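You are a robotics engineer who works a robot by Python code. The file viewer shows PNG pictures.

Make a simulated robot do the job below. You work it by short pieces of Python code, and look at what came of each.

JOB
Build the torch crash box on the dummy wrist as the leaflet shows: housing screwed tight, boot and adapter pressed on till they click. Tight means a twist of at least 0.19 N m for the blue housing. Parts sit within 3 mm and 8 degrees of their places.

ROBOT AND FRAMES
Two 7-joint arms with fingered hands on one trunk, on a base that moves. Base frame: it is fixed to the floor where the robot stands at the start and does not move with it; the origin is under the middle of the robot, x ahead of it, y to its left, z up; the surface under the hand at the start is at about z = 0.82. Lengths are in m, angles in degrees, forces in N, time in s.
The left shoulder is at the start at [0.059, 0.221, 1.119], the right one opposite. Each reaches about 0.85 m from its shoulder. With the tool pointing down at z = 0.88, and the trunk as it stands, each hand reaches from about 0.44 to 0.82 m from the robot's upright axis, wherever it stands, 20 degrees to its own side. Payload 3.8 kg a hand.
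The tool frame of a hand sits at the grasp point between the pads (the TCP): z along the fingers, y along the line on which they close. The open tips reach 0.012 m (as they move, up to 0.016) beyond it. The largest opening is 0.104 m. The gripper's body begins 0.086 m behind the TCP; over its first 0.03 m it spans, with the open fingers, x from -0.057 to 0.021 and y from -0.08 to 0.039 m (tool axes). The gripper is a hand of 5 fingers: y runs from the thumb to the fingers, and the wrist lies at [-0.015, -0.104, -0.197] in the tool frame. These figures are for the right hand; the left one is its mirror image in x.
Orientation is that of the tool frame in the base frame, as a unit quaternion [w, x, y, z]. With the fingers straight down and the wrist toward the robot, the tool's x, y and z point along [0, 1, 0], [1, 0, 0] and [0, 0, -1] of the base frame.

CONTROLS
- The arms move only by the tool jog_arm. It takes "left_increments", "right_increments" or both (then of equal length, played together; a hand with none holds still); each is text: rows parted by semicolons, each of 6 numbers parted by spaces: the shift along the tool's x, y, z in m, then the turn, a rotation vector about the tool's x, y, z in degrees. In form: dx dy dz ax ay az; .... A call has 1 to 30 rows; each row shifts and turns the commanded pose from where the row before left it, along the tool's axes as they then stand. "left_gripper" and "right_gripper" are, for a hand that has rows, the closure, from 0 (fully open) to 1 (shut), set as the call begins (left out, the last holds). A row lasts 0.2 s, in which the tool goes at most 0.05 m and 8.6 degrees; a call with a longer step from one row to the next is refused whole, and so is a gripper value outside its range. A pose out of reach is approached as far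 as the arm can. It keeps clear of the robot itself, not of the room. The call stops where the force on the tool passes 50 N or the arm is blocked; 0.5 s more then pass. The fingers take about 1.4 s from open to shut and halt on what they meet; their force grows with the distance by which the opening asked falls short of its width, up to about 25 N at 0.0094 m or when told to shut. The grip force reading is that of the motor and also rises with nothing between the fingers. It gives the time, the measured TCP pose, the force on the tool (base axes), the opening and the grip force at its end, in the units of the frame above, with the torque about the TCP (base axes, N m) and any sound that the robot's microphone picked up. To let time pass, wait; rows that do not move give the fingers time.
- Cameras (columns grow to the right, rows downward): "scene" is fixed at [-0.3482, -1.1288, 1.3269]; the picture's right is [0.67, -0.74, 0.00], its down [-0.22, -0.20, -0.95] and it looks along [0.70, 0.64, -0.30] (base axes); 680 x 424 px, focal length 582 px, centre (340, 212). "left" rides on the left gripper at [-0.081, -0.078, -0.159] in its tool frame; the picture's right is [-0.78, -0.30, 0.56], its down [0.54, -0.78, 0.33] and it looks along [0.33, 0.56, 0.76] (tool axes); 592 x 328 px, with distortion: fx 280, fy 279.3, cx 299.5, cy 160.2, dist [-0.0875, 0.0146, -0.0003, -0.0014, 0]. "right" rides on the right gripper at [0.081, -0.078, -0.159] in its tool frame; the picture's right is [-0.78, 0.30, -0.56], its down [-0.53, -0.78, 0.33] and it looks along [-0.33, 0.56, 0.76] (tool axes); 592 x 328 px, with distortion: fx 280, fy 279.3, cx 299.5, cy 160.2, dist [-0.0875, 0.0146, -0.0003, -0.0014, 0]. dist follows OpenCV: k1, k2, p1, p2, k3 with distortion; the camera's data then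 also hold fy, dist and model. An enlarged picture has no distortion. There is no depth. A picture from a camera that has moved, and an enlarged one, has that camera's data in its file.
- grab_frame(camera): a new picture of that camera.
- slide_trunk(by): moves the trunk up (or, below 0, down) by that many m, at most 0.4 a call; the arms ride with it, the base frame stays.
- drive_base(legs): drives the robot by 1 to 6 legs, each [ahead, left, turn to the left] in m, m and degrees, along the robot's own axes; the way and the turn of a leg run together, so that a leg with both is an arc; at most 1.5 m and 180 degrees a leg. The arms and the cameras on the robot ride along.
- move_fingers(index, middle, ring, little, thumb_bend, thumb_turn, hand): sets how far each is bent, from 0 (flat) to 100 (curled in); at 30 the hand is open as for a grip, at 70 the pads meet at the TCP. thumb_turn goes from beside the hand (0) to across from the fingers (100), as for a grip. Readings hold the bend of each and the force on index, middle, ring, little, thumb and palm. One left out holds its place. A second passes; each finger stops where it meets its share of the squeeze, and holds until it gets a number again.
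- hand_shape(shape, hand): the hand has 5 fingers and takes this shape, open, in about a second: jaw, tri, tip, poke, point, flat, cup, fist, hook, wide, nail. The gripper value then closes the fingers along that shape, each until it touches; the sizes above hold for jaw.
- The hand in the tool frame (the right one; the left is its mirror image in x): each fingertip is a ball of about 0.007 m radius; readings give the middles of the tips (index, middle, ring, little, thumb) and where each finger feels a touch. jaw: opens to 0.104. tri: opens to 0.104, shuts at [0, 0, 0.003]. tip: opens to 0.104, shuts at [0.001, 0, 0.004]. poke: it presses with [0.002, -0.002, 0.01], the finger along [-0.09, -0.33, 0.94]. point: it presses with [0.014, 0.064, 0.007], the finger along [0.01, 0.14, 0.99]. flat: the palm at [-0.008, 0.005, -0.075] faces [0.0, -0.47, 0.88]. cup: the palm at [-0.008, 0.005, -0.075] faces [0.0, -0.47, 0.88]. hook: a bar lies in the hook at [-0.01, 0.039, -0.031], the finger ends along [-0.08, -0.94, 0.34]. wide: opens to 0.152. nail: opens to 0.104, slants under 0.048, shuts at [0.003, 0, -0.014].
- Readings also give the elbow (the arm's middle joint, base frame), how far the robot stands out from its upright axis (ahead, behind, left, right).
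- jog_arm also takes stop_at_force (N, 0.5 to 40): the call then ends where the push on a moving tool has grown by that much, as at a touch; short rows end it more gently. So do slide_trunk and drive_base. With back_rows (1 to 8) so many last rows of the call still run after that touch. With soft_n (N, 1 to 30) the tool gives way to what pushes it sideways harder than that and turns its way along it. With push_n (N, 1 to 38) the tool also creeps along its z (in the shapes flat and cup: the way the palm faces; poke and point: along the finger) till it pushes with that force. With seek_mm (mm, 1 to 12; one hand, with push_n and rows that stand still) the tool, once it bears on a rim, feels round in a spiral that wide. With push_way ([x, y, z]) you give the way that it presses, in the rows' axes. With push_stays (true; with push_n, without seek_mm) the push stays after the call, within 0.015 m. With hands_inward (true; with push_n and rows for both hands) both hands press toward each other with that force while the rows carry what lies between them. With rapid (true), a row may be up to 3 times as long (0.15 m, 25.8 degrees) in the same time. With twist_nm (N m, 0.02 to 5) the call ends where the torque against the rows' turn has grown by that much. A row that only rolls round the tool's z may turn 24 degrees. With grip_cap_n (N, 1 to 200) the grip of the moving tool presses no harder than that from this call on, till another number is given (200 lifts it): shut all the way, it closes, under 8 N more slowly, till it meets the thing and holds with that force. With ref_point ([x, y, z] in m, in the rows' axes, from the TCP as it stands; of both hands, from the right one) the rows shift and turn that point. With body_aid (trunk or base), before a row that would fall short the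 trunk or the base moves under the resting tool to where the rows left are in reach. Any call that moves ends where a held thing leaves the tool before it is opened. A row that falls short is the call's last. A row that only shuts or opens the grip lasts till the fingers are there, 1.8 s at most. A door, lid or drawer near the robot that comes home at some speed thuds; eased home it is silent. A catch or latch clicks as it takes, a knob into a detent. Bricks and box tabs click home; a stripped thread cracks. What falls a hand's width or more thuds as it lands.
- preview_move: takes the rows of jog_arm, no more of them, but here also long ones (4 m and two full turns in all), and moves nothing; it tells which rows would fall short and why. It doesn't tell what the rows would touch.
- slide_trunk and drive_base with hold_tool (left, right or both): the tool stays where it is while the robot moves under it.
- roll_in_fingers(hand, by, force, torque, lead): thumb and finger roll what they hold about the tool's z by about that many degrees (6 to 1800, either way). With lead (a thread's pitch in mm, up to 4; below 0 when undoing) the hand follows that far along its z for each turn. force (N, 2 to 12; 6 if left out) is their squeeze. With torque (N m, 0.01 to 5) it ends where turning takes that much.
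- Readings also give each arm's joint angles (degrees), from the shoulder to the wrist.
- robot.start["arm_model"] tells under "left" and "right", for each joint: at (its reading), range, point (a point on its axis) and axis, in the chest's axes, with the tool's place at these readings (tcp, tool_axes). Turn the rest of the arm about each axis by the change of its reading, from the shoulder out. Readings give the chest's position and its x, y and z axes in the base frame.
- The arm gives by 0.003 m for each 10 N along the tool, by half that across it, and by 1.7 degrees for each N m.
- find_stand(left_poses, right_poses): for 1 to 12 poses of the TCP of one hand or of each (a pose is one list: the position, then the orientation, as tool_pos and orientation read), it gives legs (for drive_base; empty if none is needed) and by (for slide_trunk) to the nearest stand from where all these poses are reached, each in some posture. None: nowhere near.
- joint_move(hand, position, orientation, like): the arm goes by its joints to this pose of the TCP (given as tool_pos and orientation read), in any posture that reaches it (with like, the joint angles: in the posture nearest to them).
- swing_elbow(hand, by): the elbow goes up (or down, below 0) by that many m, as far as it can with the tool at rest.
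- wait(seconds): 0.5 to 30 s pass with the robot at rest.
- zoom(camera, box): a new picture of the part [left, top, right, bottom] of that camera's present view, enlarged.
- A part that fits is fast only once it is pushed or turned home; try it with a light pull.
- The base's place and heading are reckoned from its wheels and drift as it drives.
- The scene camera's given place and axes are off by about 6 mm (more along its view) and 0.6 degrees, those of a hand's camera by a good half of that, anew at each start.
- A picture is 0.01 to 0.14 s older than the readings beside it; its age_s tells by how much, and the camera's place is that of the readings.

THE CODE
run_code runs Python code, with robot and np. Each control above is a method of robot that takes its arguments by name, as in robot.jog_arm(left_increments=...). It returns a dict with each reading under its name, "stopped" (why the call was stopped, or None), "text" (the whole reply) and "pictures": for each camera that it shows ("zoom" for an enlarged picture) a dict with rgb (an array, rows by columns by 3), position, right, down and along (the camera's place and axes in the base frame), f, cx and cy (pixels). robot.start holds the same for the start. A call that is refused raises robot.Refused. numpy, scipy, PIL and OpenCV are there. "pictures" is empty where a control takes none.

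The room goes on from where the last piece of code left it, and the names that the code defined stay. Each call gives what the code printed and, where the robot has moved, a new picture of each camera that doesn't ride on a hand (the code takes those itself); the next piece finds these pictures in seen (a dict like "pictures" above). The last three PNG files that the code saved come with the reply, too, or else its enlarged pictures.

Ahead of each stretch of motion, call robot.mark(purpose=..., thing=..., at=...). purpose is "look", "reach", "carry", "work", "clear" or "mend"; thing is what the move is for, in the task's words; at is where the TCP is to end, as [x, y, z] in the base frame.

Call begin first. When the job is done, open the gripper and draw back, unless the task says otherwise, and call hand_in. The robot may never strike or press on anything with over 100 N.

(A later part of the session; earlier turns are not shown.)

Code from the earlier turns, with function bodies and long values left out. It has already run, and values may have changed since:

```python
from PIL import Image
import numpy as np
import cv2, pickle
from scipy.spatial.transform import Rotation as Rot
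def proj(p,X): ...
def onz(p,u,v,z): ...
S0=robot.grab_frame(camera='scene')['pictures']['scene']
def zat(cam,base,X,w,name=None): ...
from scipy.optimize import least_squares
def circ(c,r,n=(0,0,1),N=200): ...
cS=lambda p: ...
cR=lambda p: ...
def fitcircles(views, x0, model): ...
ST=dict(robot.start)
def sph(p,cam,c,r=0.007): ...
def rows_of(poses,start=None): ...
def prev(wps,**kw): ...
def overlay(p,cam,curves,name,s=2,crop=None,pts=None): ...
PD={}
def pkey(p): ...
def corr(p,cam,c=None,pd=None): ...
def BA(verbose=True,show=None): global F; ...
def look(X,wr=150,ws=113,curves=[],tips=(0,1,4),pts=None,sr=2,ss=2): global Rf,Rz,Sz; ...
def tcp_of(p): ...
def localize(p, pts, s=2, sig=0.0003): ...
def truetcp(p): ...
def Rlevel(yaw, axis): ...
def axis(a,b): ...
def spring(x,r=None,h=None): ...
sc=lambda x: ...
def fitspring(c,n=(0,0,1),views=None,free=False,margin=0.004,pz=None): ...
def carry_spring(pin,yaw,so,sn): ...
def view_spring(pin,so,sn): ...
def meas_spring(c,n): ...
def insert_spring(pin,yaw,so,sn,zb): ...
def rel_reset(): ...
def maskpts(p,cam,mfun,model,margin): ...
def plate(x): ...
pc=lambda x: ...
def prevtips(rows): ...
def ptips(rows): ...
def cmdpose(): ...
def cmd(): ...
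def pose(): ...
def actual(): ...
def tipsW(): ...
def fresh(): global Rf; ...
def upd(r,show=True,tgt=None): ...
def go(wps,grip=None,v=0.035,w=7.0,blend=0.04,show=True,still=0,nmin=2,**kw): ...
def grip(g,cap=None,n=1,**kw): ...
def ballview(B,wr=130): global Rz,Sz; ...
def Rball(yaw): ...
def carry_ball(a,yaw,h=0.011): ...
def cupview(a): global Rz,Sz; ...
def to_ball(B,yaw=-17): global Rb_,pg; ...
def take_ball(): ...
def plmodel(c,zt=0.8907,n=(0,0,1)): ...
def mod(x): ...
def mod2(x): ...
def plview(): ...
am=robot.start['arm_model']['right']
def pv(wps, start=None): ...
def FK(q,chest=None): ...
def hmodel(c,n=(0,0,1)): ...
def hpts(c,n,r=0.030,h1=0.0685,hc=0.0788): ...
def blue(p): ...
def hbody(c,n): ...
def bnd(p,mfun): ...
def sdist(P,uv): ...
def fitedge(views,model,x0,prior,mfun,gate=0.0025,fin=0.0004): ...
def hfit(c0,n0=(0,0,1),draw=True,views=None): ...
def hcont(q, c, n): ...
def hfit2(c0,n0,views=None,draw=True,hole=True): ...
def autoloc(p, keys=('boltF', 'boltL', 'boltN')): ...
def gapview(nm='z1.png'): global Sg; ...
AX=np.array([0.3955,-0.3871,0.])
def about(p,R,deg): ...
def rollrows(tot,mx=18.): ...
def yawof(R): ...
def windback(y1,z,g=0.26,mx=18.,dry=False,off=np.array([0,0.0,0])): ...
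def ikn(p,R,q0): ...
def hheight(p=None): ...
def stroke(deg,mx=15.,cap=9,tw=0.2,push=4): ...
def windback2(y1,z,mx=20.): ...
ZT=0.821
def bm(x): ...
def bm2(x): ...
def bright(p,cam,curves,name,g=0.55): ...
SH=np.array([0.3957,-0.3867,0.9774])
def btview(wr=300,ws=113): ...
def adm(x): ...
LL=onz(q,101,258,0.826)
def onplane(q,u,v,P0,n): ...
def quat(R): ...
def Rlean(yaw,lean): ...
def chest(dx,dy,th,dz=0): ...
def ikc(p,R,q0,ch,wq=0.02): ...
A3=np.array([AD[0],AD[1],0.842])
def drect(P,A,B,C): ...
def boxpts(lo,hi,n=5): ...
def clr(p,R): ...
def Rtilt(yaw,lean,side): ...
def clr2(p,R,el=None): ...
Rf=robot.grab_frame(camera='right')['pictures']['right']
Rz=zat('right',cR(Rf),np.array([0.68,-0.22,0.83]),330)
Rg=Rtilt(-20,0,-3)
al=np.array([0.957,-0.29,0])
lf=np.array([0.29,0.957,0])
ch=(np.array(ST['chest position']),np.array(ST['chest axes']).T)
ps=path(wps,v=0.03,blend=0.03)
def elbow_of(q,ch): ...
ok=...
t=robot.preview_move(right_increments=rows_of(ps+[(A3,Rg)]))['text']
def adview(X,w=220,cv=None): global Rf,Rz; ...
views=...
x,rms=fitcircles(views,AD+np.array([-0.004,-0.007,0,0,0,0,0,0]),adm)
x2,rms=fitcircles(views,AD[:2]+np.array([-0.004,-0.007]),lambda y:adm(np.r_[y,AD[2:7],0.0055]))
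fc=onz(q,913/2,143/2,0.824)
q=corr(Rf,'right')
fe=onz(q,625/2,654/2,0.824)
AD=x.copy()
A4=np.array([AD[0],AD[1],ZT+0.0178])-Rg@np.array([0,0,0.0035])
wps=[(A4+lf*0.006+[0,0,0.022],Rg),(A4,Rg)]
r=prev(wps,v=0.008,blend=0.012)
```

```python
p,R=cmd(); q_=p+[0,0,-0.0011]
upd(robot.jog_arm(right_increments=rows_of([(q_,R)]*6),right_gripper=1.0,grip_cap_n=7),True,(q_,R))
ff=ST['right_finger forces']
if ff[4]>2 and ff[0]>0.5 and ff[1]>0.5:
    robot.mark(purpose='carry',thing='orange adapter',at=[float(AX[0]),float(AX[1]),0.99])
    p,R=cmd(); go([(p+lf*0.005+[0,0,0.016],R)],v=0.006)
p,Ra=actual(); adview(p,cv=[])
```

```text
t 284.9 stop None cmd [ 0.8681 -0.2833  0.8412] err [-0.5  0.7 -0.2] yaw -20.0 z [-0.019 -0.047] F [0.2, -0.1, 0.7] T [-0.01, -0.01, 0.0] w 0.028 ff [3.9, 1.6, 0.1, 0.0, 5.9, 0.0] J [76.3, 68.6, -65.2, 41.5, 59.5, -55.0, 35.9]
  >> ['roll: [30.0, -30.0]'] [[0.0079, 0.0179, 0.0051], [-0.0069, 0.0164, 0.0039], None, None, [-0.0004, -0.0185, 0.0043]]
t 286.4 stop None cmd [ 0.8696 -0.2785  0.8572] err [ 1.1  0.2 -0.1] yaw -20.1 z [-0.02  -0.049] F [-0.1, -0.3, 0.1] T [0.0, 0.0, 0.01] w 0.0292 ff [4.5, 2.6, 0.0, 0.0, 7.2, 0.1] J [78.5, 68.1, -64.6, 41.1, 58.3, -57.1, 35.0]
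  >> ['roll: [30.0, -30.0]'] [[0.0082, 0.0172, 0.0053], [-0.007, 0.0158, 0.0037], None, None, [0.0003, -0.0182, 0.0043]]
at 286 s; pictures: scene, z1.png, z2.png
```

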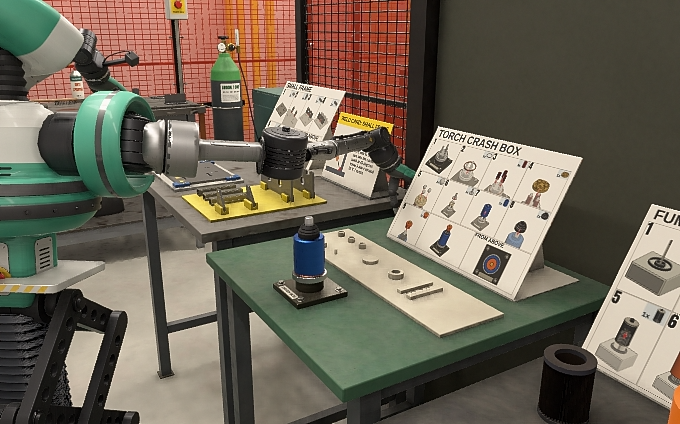

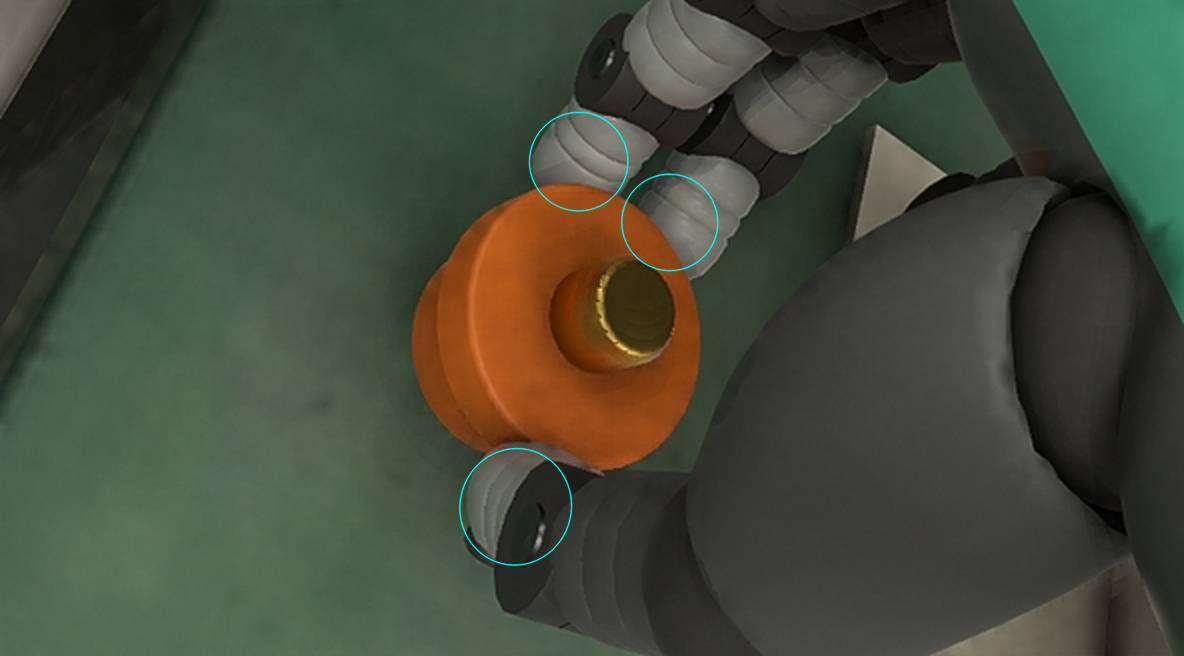

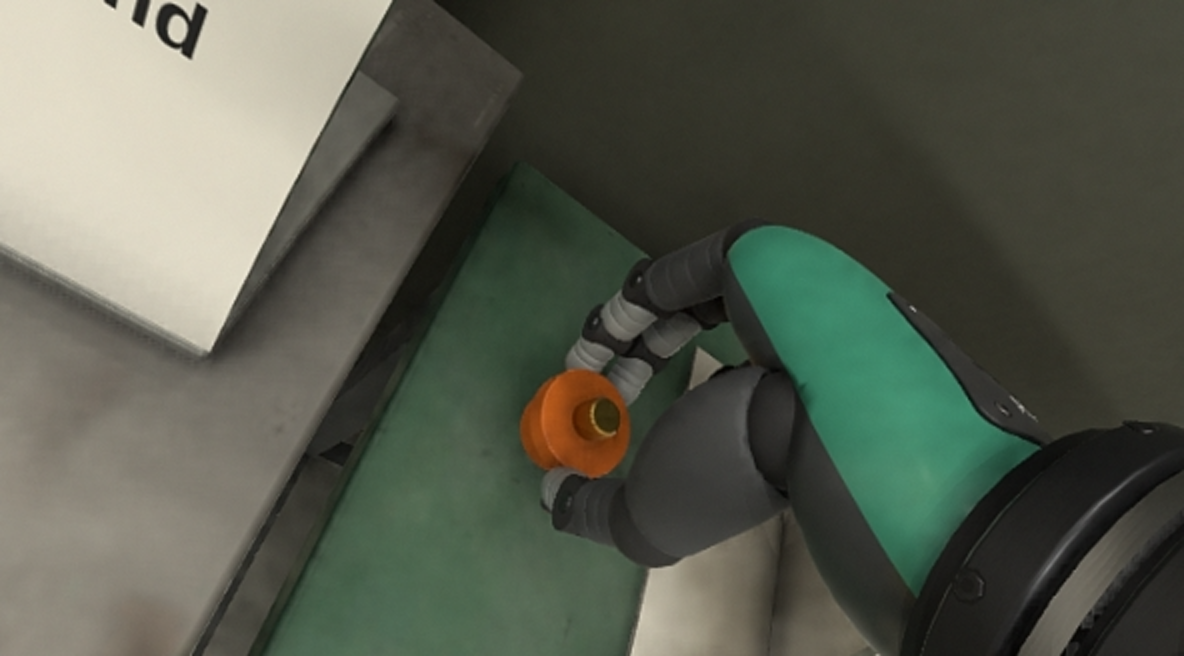

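```python
adn=Rg.T@np.array([0,0,1.]); Q=Rot.from_euler('z',37.2,degrees=True).as_matrix()
end=Q@np.array([0.402,-0.372,1.025]); Re=Rlevel(33,adn)
wps=[(A4-al*0.015+lf*0.02+[0,0,0.04],Rg),(A4-al*0.08+lf*0.027+[0,0,0.055],Rg),(A4-al*0.16+lf*0.037+[0,0,0.095],Rtilt(-14,0,-3)),(end,Re)]
r=prev(wps,v=0.028,blend=0.03)
if r['text'].startswith('every'):
    go(wps,v=0.028,blend=0.03); print(ST['right_elbow'])
    if not ST.get('stopped') and ST['right_finger forces'][4]>3 and ST['right_elbow'][2]>1.08:
        r=upd(robot.drive_base(legs=[[0,0,-37.2]]),True,'lost'); print(r['robot x, y, heading'],r['right_elbow'])
        p,Ra=actual(); look(p+[0,0,-0.04],wr=330,ws=140,tips=(0,1,4),pts=[F[k] for k in('boltF','boltL','boltN','labA','labB')]+[SH])
```

```text
18 every row is in reach
right fingertips at the last pose, as now bent (base frame): [[0.559, -0.034, 1.021], [0.568, -0.049, 1.022], [0.553, -0.074, 1.091], [0.559, -0.084, 1.097], [0.524, -0.067, 1.022]]
t 290.5 stop None cmd [ 0.5451 -0.0533  1.025 ] err [1.  2.2 1.1] yaw 33.0 z [ 0.028 -0.044] F [-0.1, 0.4, 0.4] T [-0.02, -0.02, 0.02] w 0.0303 ff [4.6, 2.6, 0.0, 0.0, 7.2, 0.0] J [87.5, 105.1, -56.9, 133.6, 83.5, -73.9, 35.3]
  >> ['roll: [50.0, -120.0]'] [[0.008, 0.016, 0.0032], [-0.0072, 0.0156, 0.0039], None, None, [0.0012, -0.0189, 0.0036]]
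[0.3159, -0.3975, 1.1415]
t 292.8 stop None cmd [ 0.4051 -0.3698  1.025 ] err [1. 1. 1.] yaw -3.9 z [-0.005 -0.05 ] F [0.2, 0.2, -1.0] T [-0.01, -0.02, 0.01] w 0.0303 ff [4.3, 2.8, 0.0, 0.0, 7.1, 0.1] J [87.5, 105.2, -57.0, 133.5, 83.7, -73.7, 35.3]
  >> [] [[0.0083, 0.0172, 0.0038], [-0.0067, 0.0162, 0.0041], None, None, [0.0, -0.0193, 0.0024]]
[0.0023, 0.0022, 0.2] [0.0157, -0.5106, 1.1423]
at 293 s; pictures: scene, z1.png, z2.png
```

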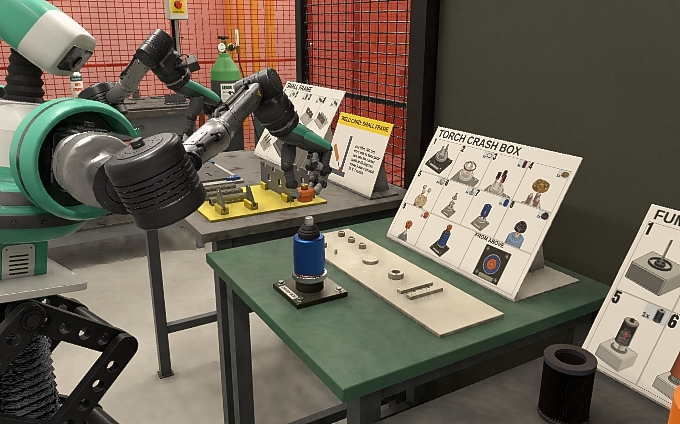

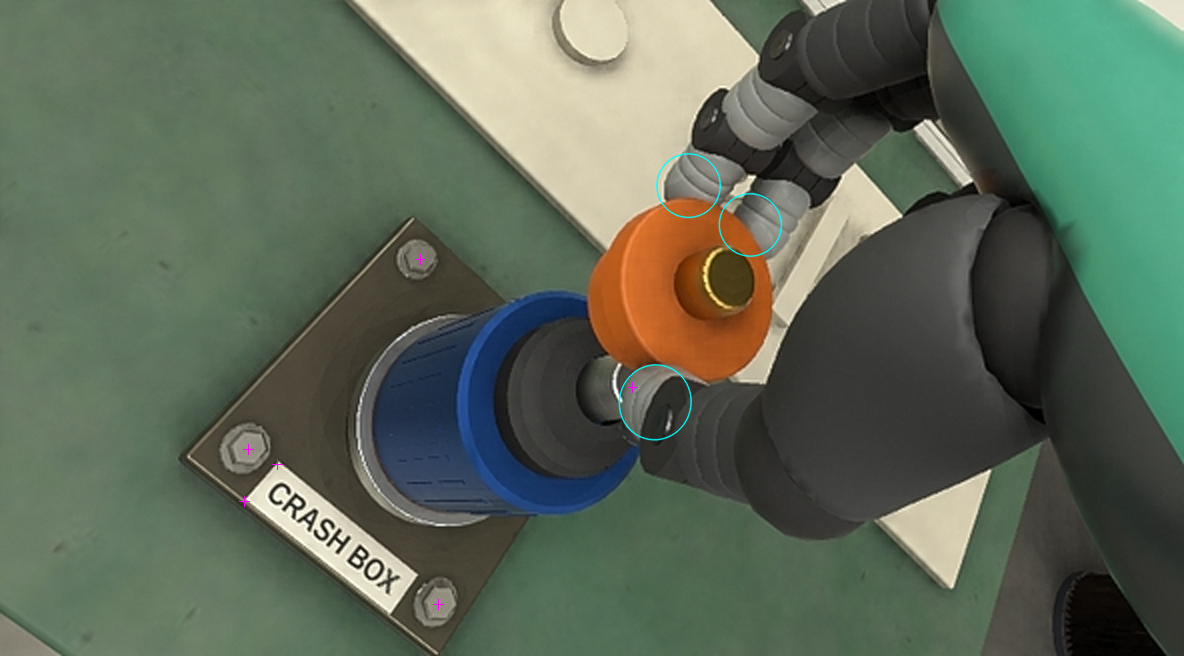

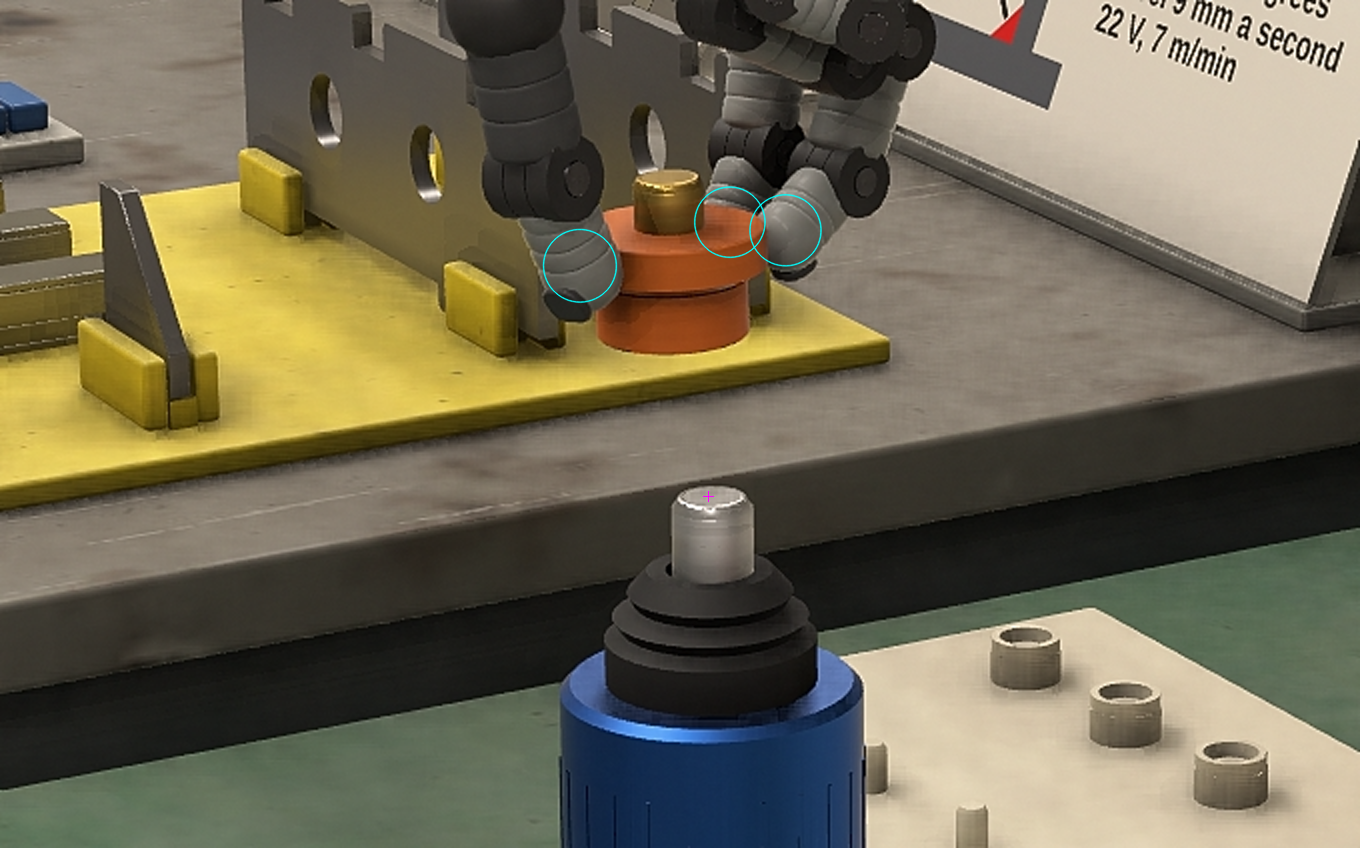

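```python
d=localize(Rz,{'boltF':(420,257),'boltL':(247,447),'boltN':(438,601),'labA':(278,464),'labB':(246,502)}); print(d,pkey(Rz))
Sz=zat('scene',cS(S0),np.array([0.400,-0.378,0.998]),80); Rz=zat('right',cR(Rf),np.array([0.400,-0.378,0.995]),170); print(pkey(Rz))
overlay(Sz,'scene',[],'z2.png'); overlay(Rz,'right',[circ(SH,0.0063),circ(SH-[0,0,0.014],0.008)],'z1.png')
```

```text
[-0.0003 -0.0003  0.0001 -0.0005  0.0006 -0.0025] (np.int64(3337), np.int64(-2752), np.int64(11809))
(np.int64(3337), np.int64(-2752), np.int64(11809))
at 293 s; pictures: z2.png, z1.png
```

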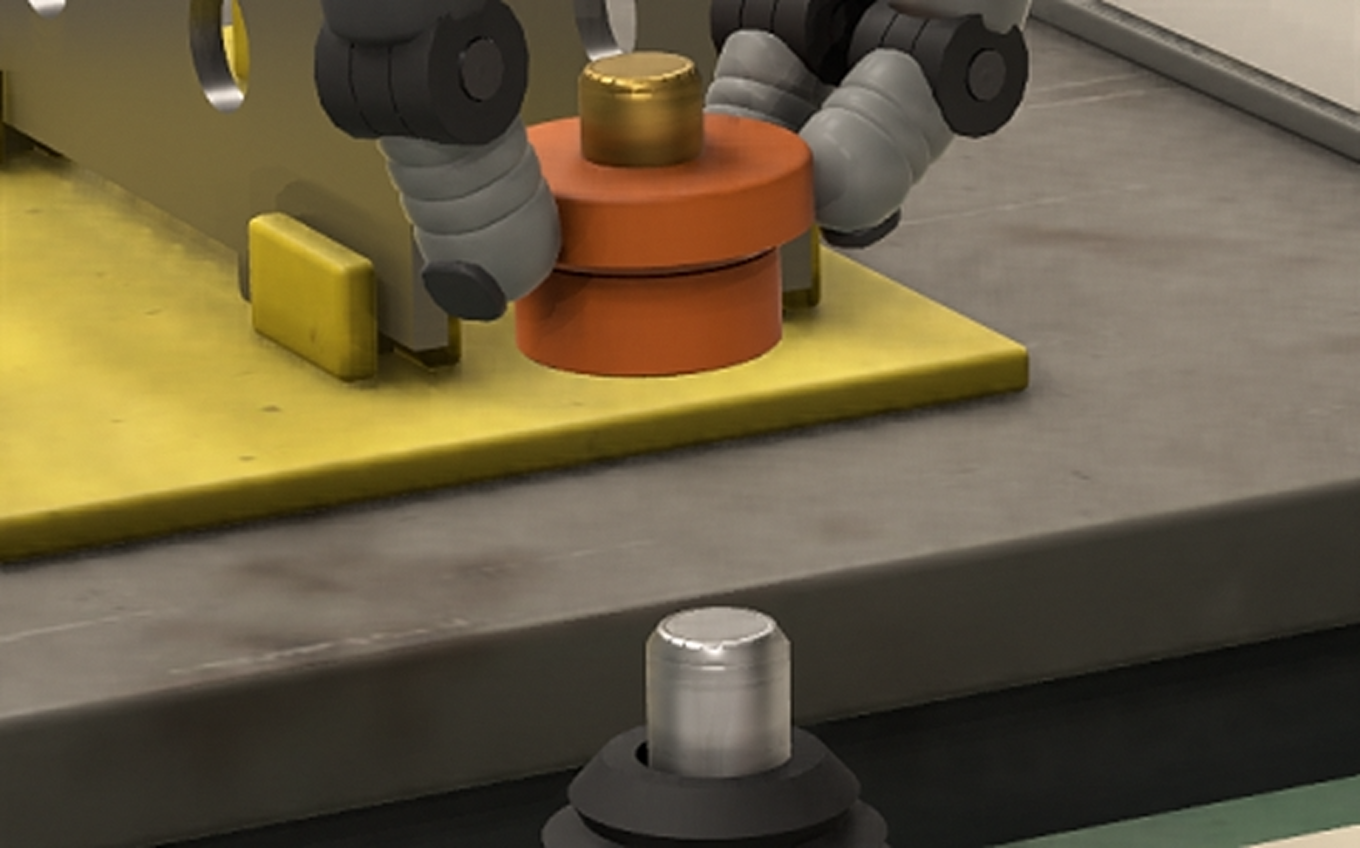

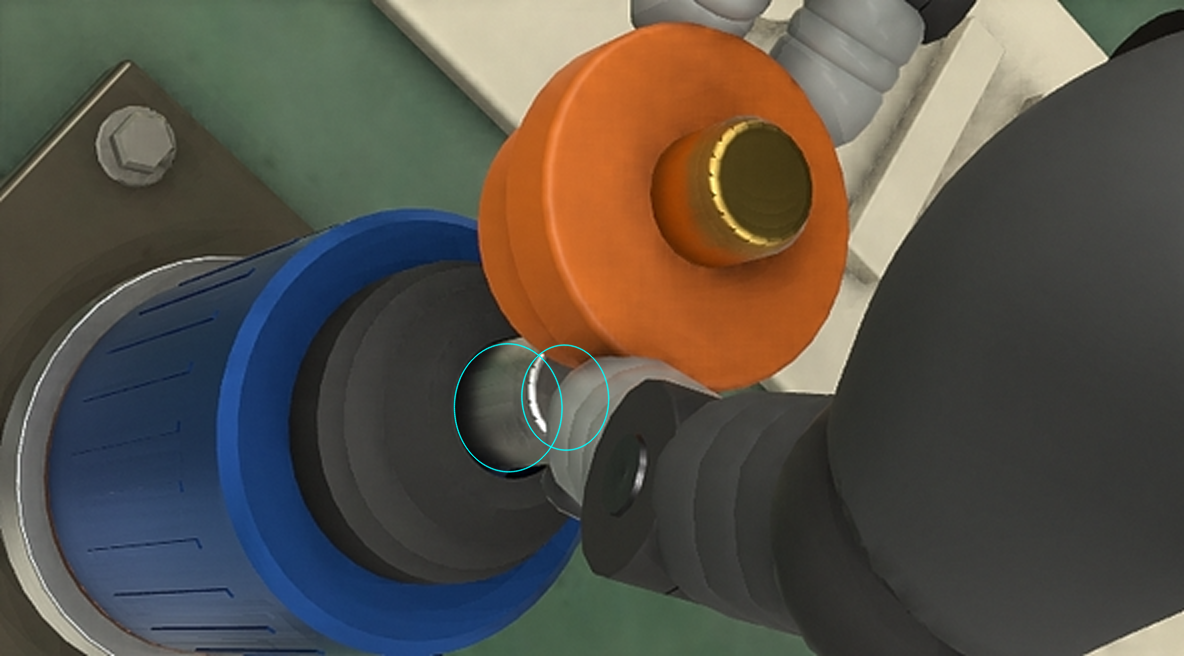

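```python
APR=[(0,0.0149),(0.0138,0.0193),(0.021,0.0190),(0.0318,0.0059)]
def adm2(x,pr=None):
    c=np.array(x[:3],float); n=np.array([x[3]*10,x[4]*10,1.]); n/=np.linalg.norm(n)
    return [(c+n*h,r,n) for h,r in (pr or APR)]
views=[(Sz,'scene',2,{0:[(517,340),(560,365),(645,377),(740,362),(782,335)],1:[(560,265),(650,271),(750,257),(813,218)],2:[(560,197),(650,203),(750,188),(812,152),(750,119),(560,120)],3:[(586,74),(640,53),(694,68),(640,84)]}),
 (Rz,'right',2,{0:[(479,225),(490,285),(520,335),(495,160)],1:[(505,200),(520,280),(550,335),(520,125)],2:[(548,190),(562,275),(605,340),(565,100),(690,23),(780,65),(835,150),(849,230),(820,330),(770,376)],3:[(717,175),(752,121),(812,185),(770,240)]})]
x,rms=fitcircles(views,np.array([0.405,-0.37,1.004,0,0,0.0138,0.021,0.0318,0.0149,0.0193,0.0059]),lambda x:adm2(x,[(0,x[8]),(x[5],x[9]),(x[6],x[9]-0.0003),(x[7],x[10])])); print(np.round(x,4),rms)
APR=[(0,x[8]),(x[5],x[9]),(x[6],x[9]-0.0003),(x[7],x[10])]
a,Ra=truetcp(Rz); n=adm2(x)[0][2]; ado=Ra.T@(x[:3]-a); adn=Ra.T@n; print(ado,adn,'tilt',np.degrees(np.arccos(n[2])),'true-cmd',a-cmd()[0])
vs=[(Sz,'scene',2,{0:[(661,625),(717,608),(775,624),(717,643)]}),(Rz,'right',2,{0:[(536,395),(540,365),(545,425)],1:[(515,340),(520,468)]})]
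s_,rms=fitcircles(vs,SH.copy(),lambda y:[(y,0.0063,(0,0,1)),(y-[0,0,0.013],0.008,(0,0,1))]); print('shaft',s_,rms)
cv=[circ(*m) for m in adm2(x)]+[circ(s_,0.0063),circ(s_-[0,0,0.013],0.008)]
overlay(Rz,'right',cv,'z1.png'); overlay(Sz,'scene',cv,'z2.png')
```

```text
[ 0.4054 -0.3693  1.0056 -0.0021  0.0015  0.0133  0.021   0.0312  0.0151  0.0191  0.0061] 0.39612679481070895
[ 0.0006 -0.0004  0.0214] [-0.0371 -0.0241 -0.999 ] tilt 1.511672108152571 true-cmd [0.0008 0.0009 0.002 ]
shaft [ 0.3965 -0.3879  0.9777] 0.35184604370774003
at 293 s; pictures: z1.png, z2.png
```

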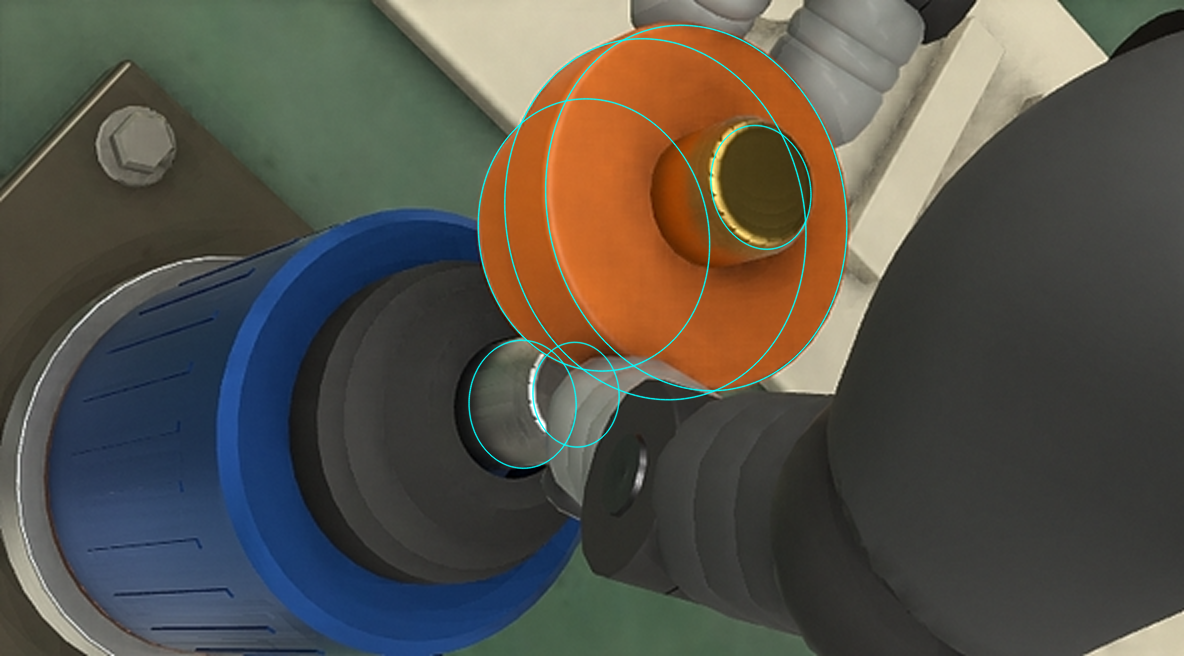

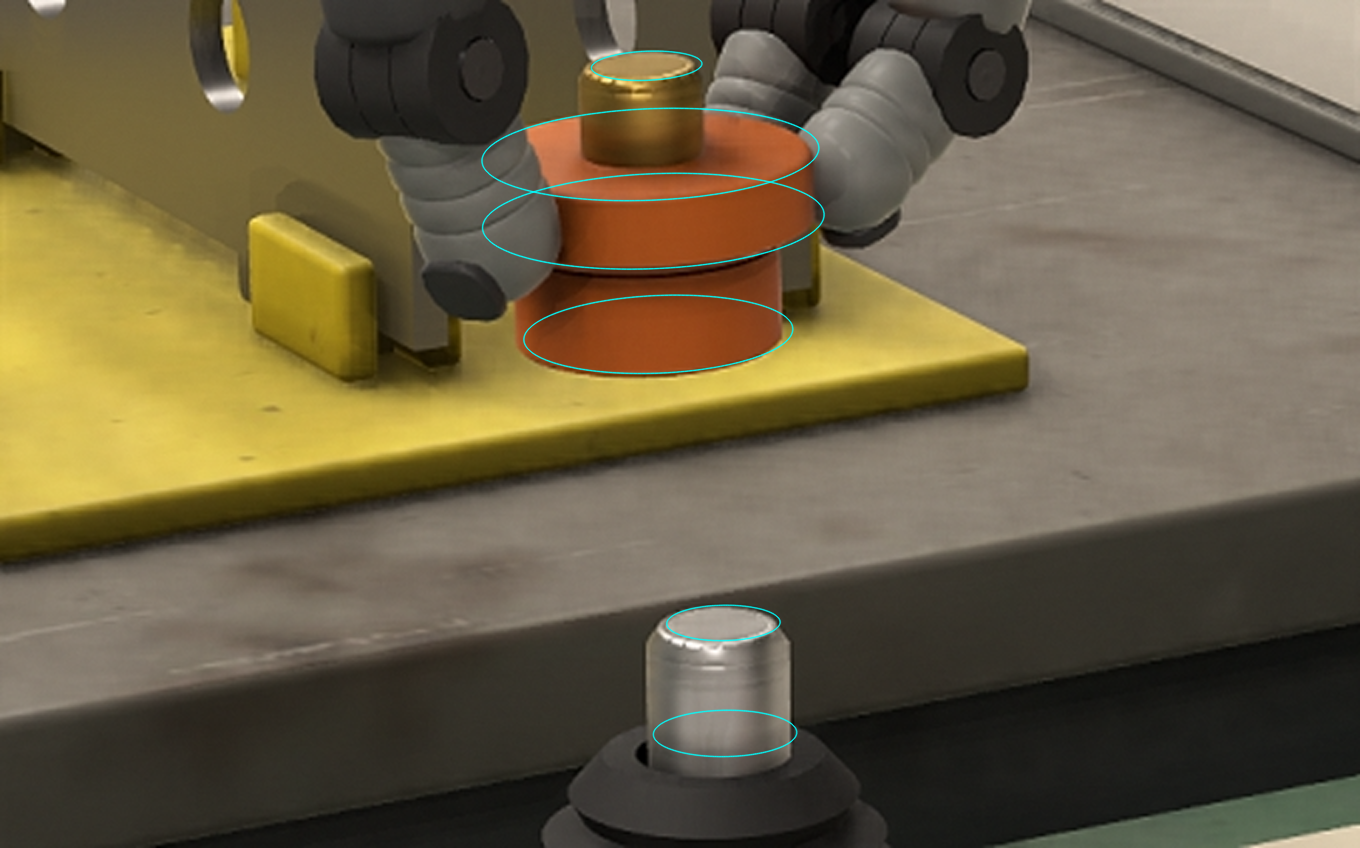

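```python
p,R=cmd(); cur=p+R@ado
tgt=cur+np.array([-0.0087,-0.0188,0.9777+0.004-1.0056]); Rp=Rlevel(-4,adn); pp=tgt-Rp@ado
go([(pp+[0,0,0.008],Rp),(pp,Rp)],v=0.006,blend=0.008)
def adlook():
    global Rz,Sz,Rf,Rw
    p,Ra=actual(); c=p+Ra@ado
    Rf=robot.grab_frame(camera='right')['pictures']['right']
    Sz=zat('scene',cS(S0),c,80); Rz=zat('right',cR(Rf),c,190)
    overlay(Sz,'scene',[],'z2.png'); overlay(Rz,'right',[],'z1.png'); print(c)
adlook()
```

```text
t 295.4 stop None cmd [ 0.3969 -0.3889  1.001 ] err [0.5 0.4 1.9] yaw -3.8 z [-0.021 -0.035] F [0.4, 0.1, -0.9] T [-0.01, 0.03, -0.01] w 0.0304 ff [4.7, 2.4, 0.0, 0.0, 6.9, 0.1] J [86.2, 110.4, -60.9, 133.4, 84.8, -67.9, 31.2]
  >> ['roll: [60.0, -130.0]'] [[0.0079, 0.0169, 0.0042], [-0.0078, 0.0149, 0.0037], None, None, [-0.0005, -0.0195, 0.0042]]
[ 0.3966 -0.3886  0.9816]
at 295 s; pictures: scene, z2.png, z1.png
```

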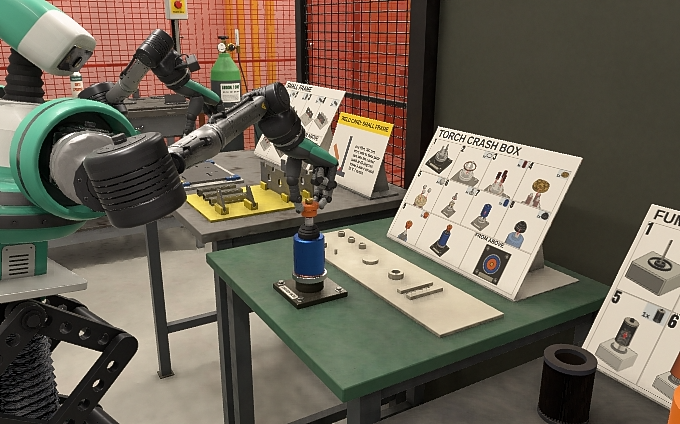

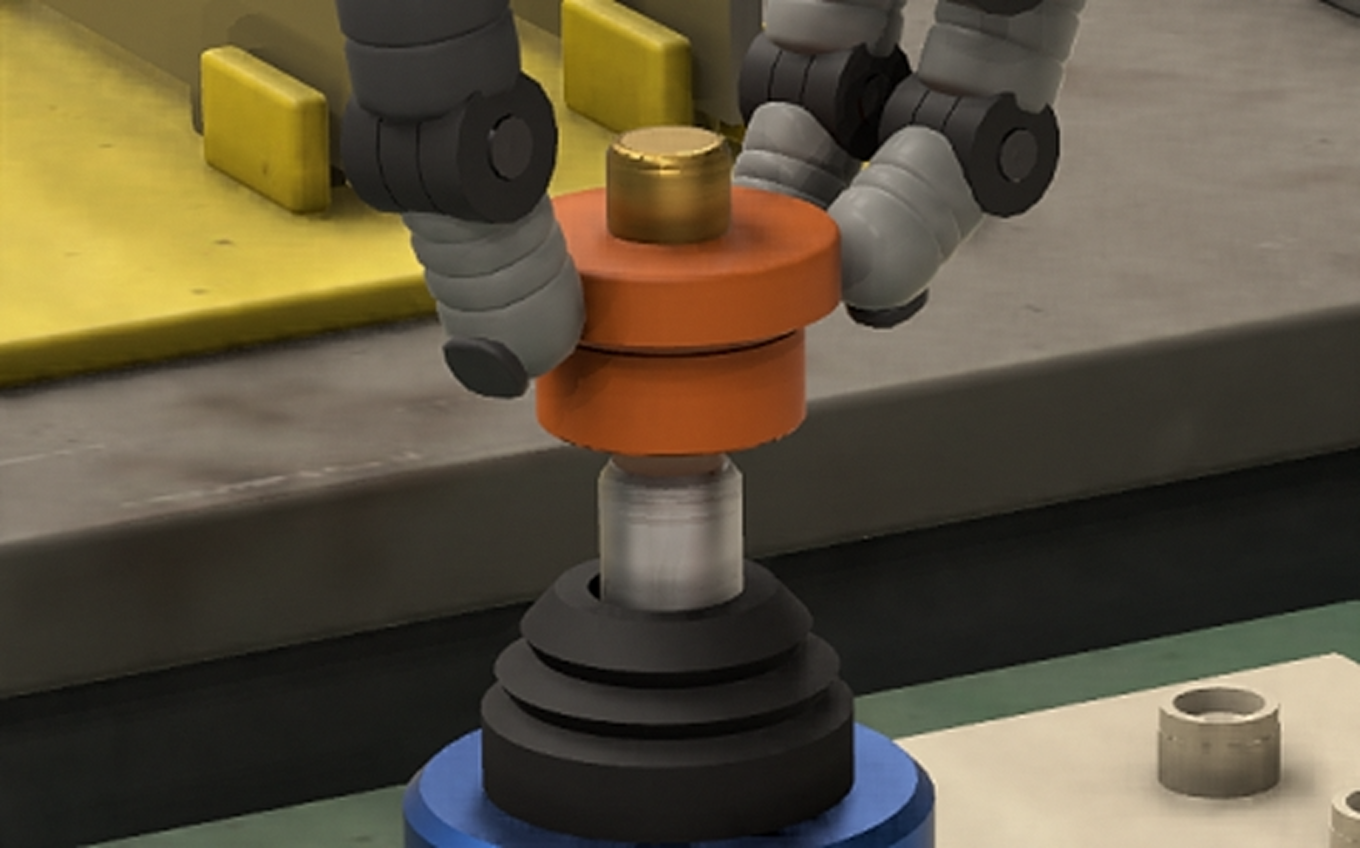

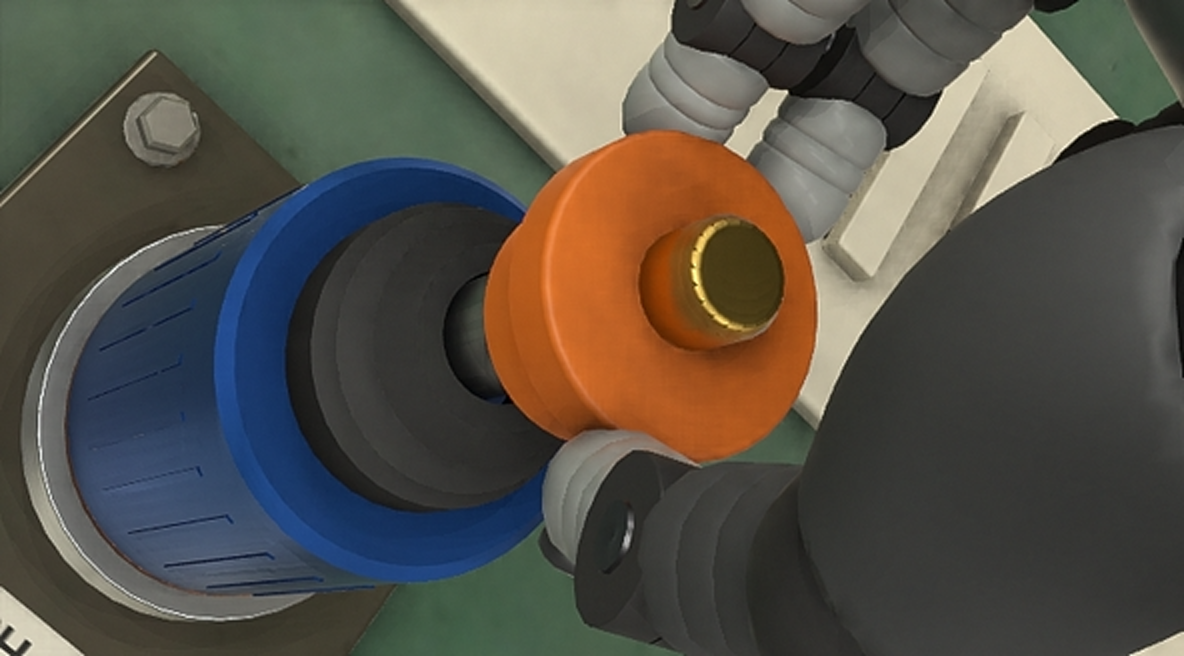

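```python
hx,rms=fitcircles([(Rz,'right',2,{0:[(215,370),(230,470),(300,550),(410,582),(250,235),(330,175),(400,158)]})],AX[:2].copy(),lambda y:[((y[0],y[1],0.9385),0.0299,(0,0,1))]); print('housing seen at',hx-AX[:2],rms)
ax_,rms=fitcircles([(Rz,'right',2,{0:[(485,315),(495,370),(525,415),(500,255)],2:[(545,290),(560,370),(595,420),(565,195),(665,130),(760,175),(817,310),(780,415)],3:[(699,270),(732,220),(784,280),(745,328)]})],AX[:2].copy(),lambda y:adm2([y[0],y[1],0.9820,0,0])); print('adapter seen at',ax_-AX[:2],rms)
dep=np.array([0.74,0.67]); off=(ax_-hx)@dep-(np.array([0.3961,-0.3874])-AX[:2])@dep; print('depth offset mm',off*1000)
if abs(off)<0.0016:
    p,R=cmd(); dxy=np.r_[-dep*off*0.8,0]
    zs=np.cumsum([0.001,0.0012,0.0012,0.001,0.001,0.001,0.001,0.0012,0.0014,0.0014,0.0014,0.0012,0.001,0.001,0.001,0.001])
    ps=[(p+dxy*min(1,(i+1)/2)-[0,0,z],R) for i,z in enumerate(zs)]; print(zs[-1])
    upd(robot.jog_arm(right_increments=rows_of(ps),stop_at_force=4),True,ps[-1]); adlook()
```

```text
housing seen at [-0.0001  0.0021] 0.3994822133717214
adapter seen at [ 0.0009 -0.0007] 0.33752933964395876
depth offset mm -1.3539663751454813
0.018000000000000002
t 298.2 stop stopped in row 11 (right hand): the force on the tool changed by as much as was asked; the commanded pose now lies on the row's line, as far along as the tool got cmd [ 0.3975 -0.3884  0.9921] err [ 1.  -0.3  0.8] yaw -3.8 z [-0.022 -0.038] F [0.8, 0.2, 0.0] T [0.0, -0.01, -0.01] w 0.0297 ff [5.0, 2.1, 0.0, 0.0, 6.7, 0.1] J [85.2, 110.9, -62.2, 133.8, 83.5, -66.0, 31.7]
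  >> ['roll: [60.0, -130.0]', "stopped in row 11 (right hand): the force on the tool changed by as much as was asked; the commanded pose now lies on the row's line, as far along as the tool got"] [[0.008, 0.0172, 0.0043], [-0.0066, 0.0153, 0.0044], None, None, [-0.0003, -0.019, 0.0037]]
[ 0.3977 -0.3889  0.9715]
at 298 s; pictures: scene, z2.png, z1.png
```

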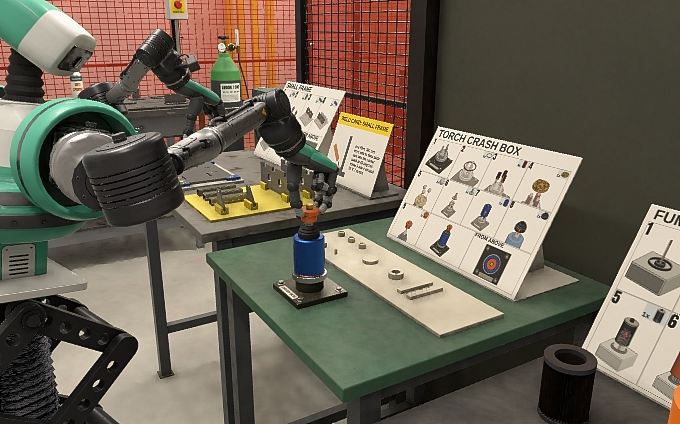

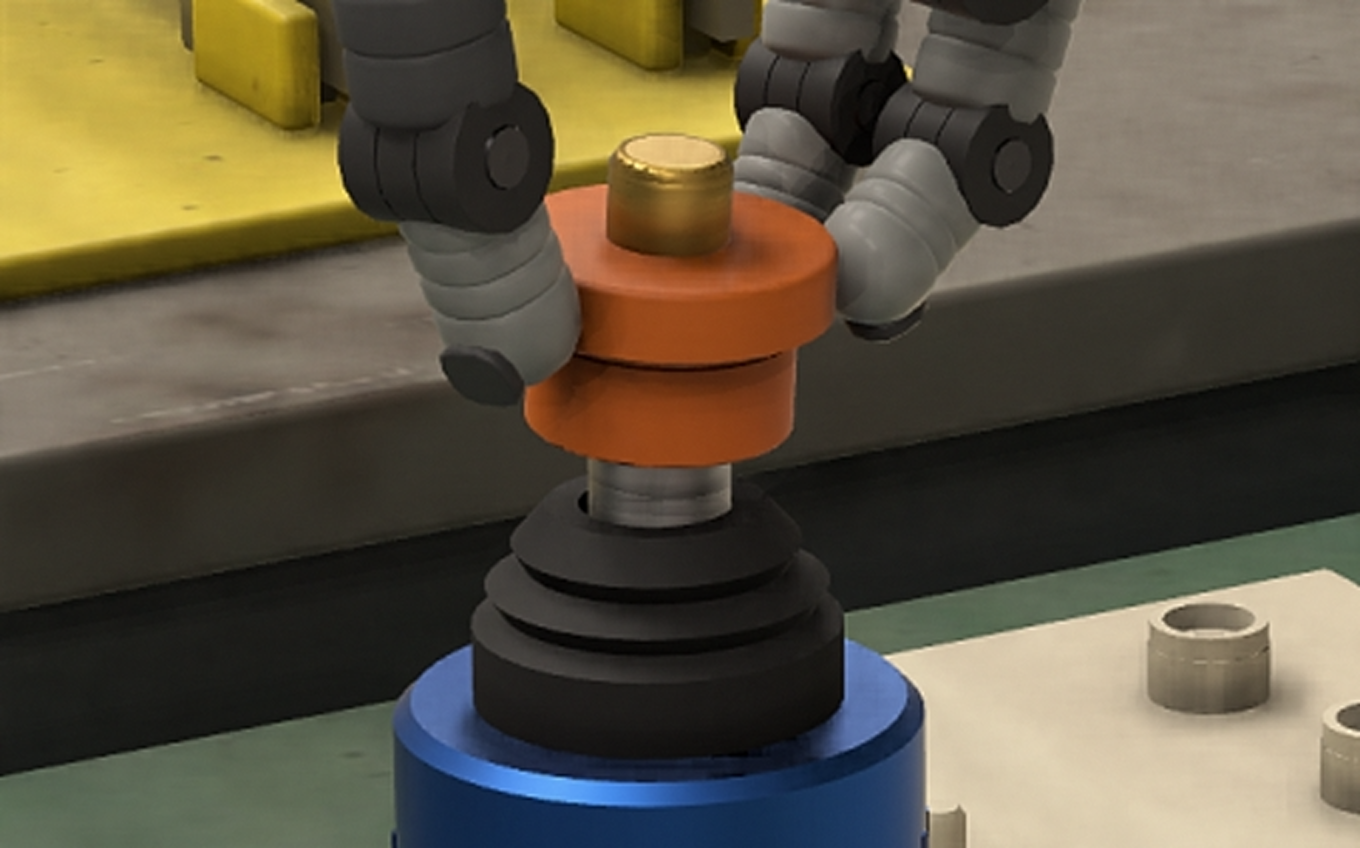

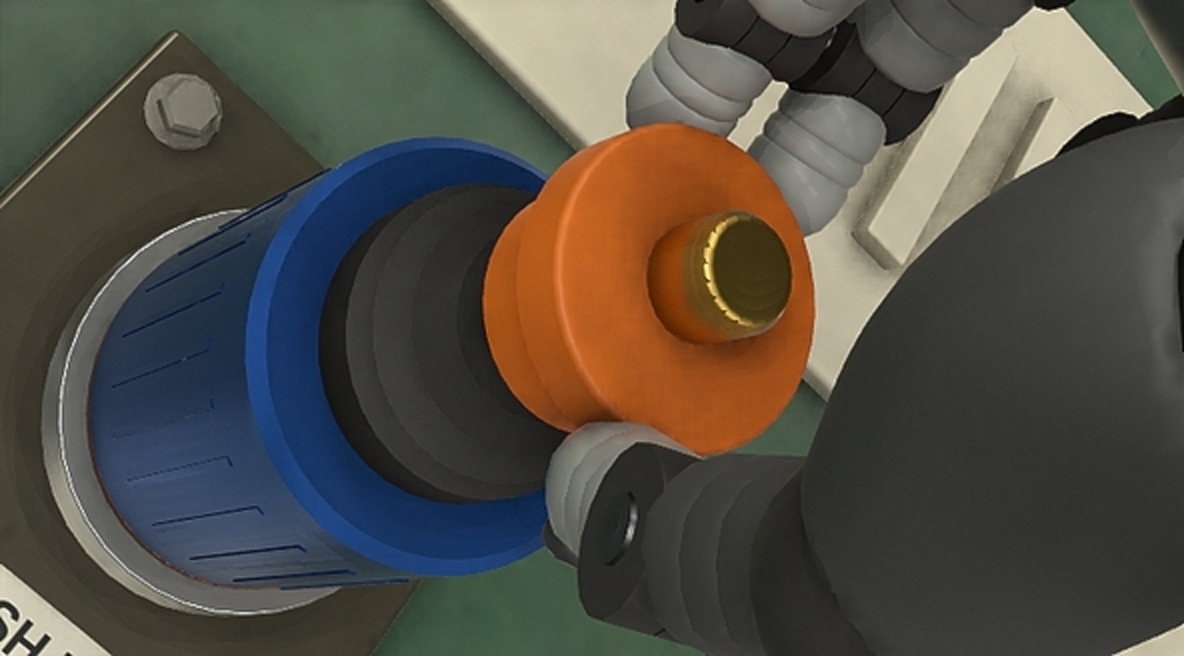

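```python
hv=[(Rz,'right',2,{0:[(246,350),(262,455),(335,542),(445,576),(283,218),(362,156),(432,138)]})]
# pin this hand picture to the housing, then fit the adapter
def hres(d):
    PD[pkey(Rz)]=np.r_[d,0,0,0]; q=corr(Rz,'right'); uv=proj(q,circ(AX+[0,0,0.9385],0.0299,(0,0,1),720)); P=np.array(hv[0][3][0])/2
    dd=sdist(P,uv)*0.2/q['f']/0.0002; b=(proj(q,F['boltF'])-np.array([189,106])/2)*0.33/q['f']/0.0004
    return np.r_[dd,b,d/0.0015]
d=least_squares(hres,np.zeros(3),x_scale=0.001).x; hres(d); print(d)
views=[(Sz,'scene',2,{0:[(525,415),(570,450),(660,467),(745,459),(792,428)],1:[(580,351),(670,364),(770,355),(834,315)],2:[(580,287),(670,298),(770,288),(836,250),(770,198),(580,187)],3:[(618,150),(672,133),(727,156),(672,171)]}),
 (Rz,'right',2,{0:[(484,295),(497,365),(535,410),(500,238)],1:[(517,275),(532,360),(565,415),(535,205)],2:[(557,270),(572,355),(610,415),(575,185),(670,124),(760,168),(815,295),(780,408)],3:[(710,268),(742,214),(791,272),(752,322)]})]
x,rms=fitcircles(views,np.array([0.396,-0.388,0.972,0,0]),adm2); n=adm2(x)[0][2]; print(np.round(x,4),rms,n,np.degrees(np.arccos(n[2])))
xs,rms=fitcircles(views[:1],x,adm2); print('scene only',np.round(xs,4),rms)
a,Ra=truetcp(Rz); print('true-cmd',a-cmd()[0])
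cv=[circ(*m) for m in adm2(x)]; overlay(Rz,'right',cv,'z1.png'); overlay(Sz,'scene',cv,'z2.png')
```

```text
[-0.0018 -0.001   0.0006]
[ 0.3966 -0.3879  0.9727  0.0002 -0.0066] 0.3850987510483029 [ 0.0023 -0.0658  0.9978] 3.776410997098863
scene only [ 0.3966 -0.3866  0.9722  0.0012 -0.007 ] 0.15278408102082802
true-cmd [ 0.0001 -0.0009  0.0015]
at 298 s; pictures: z1.png, z2.png
```

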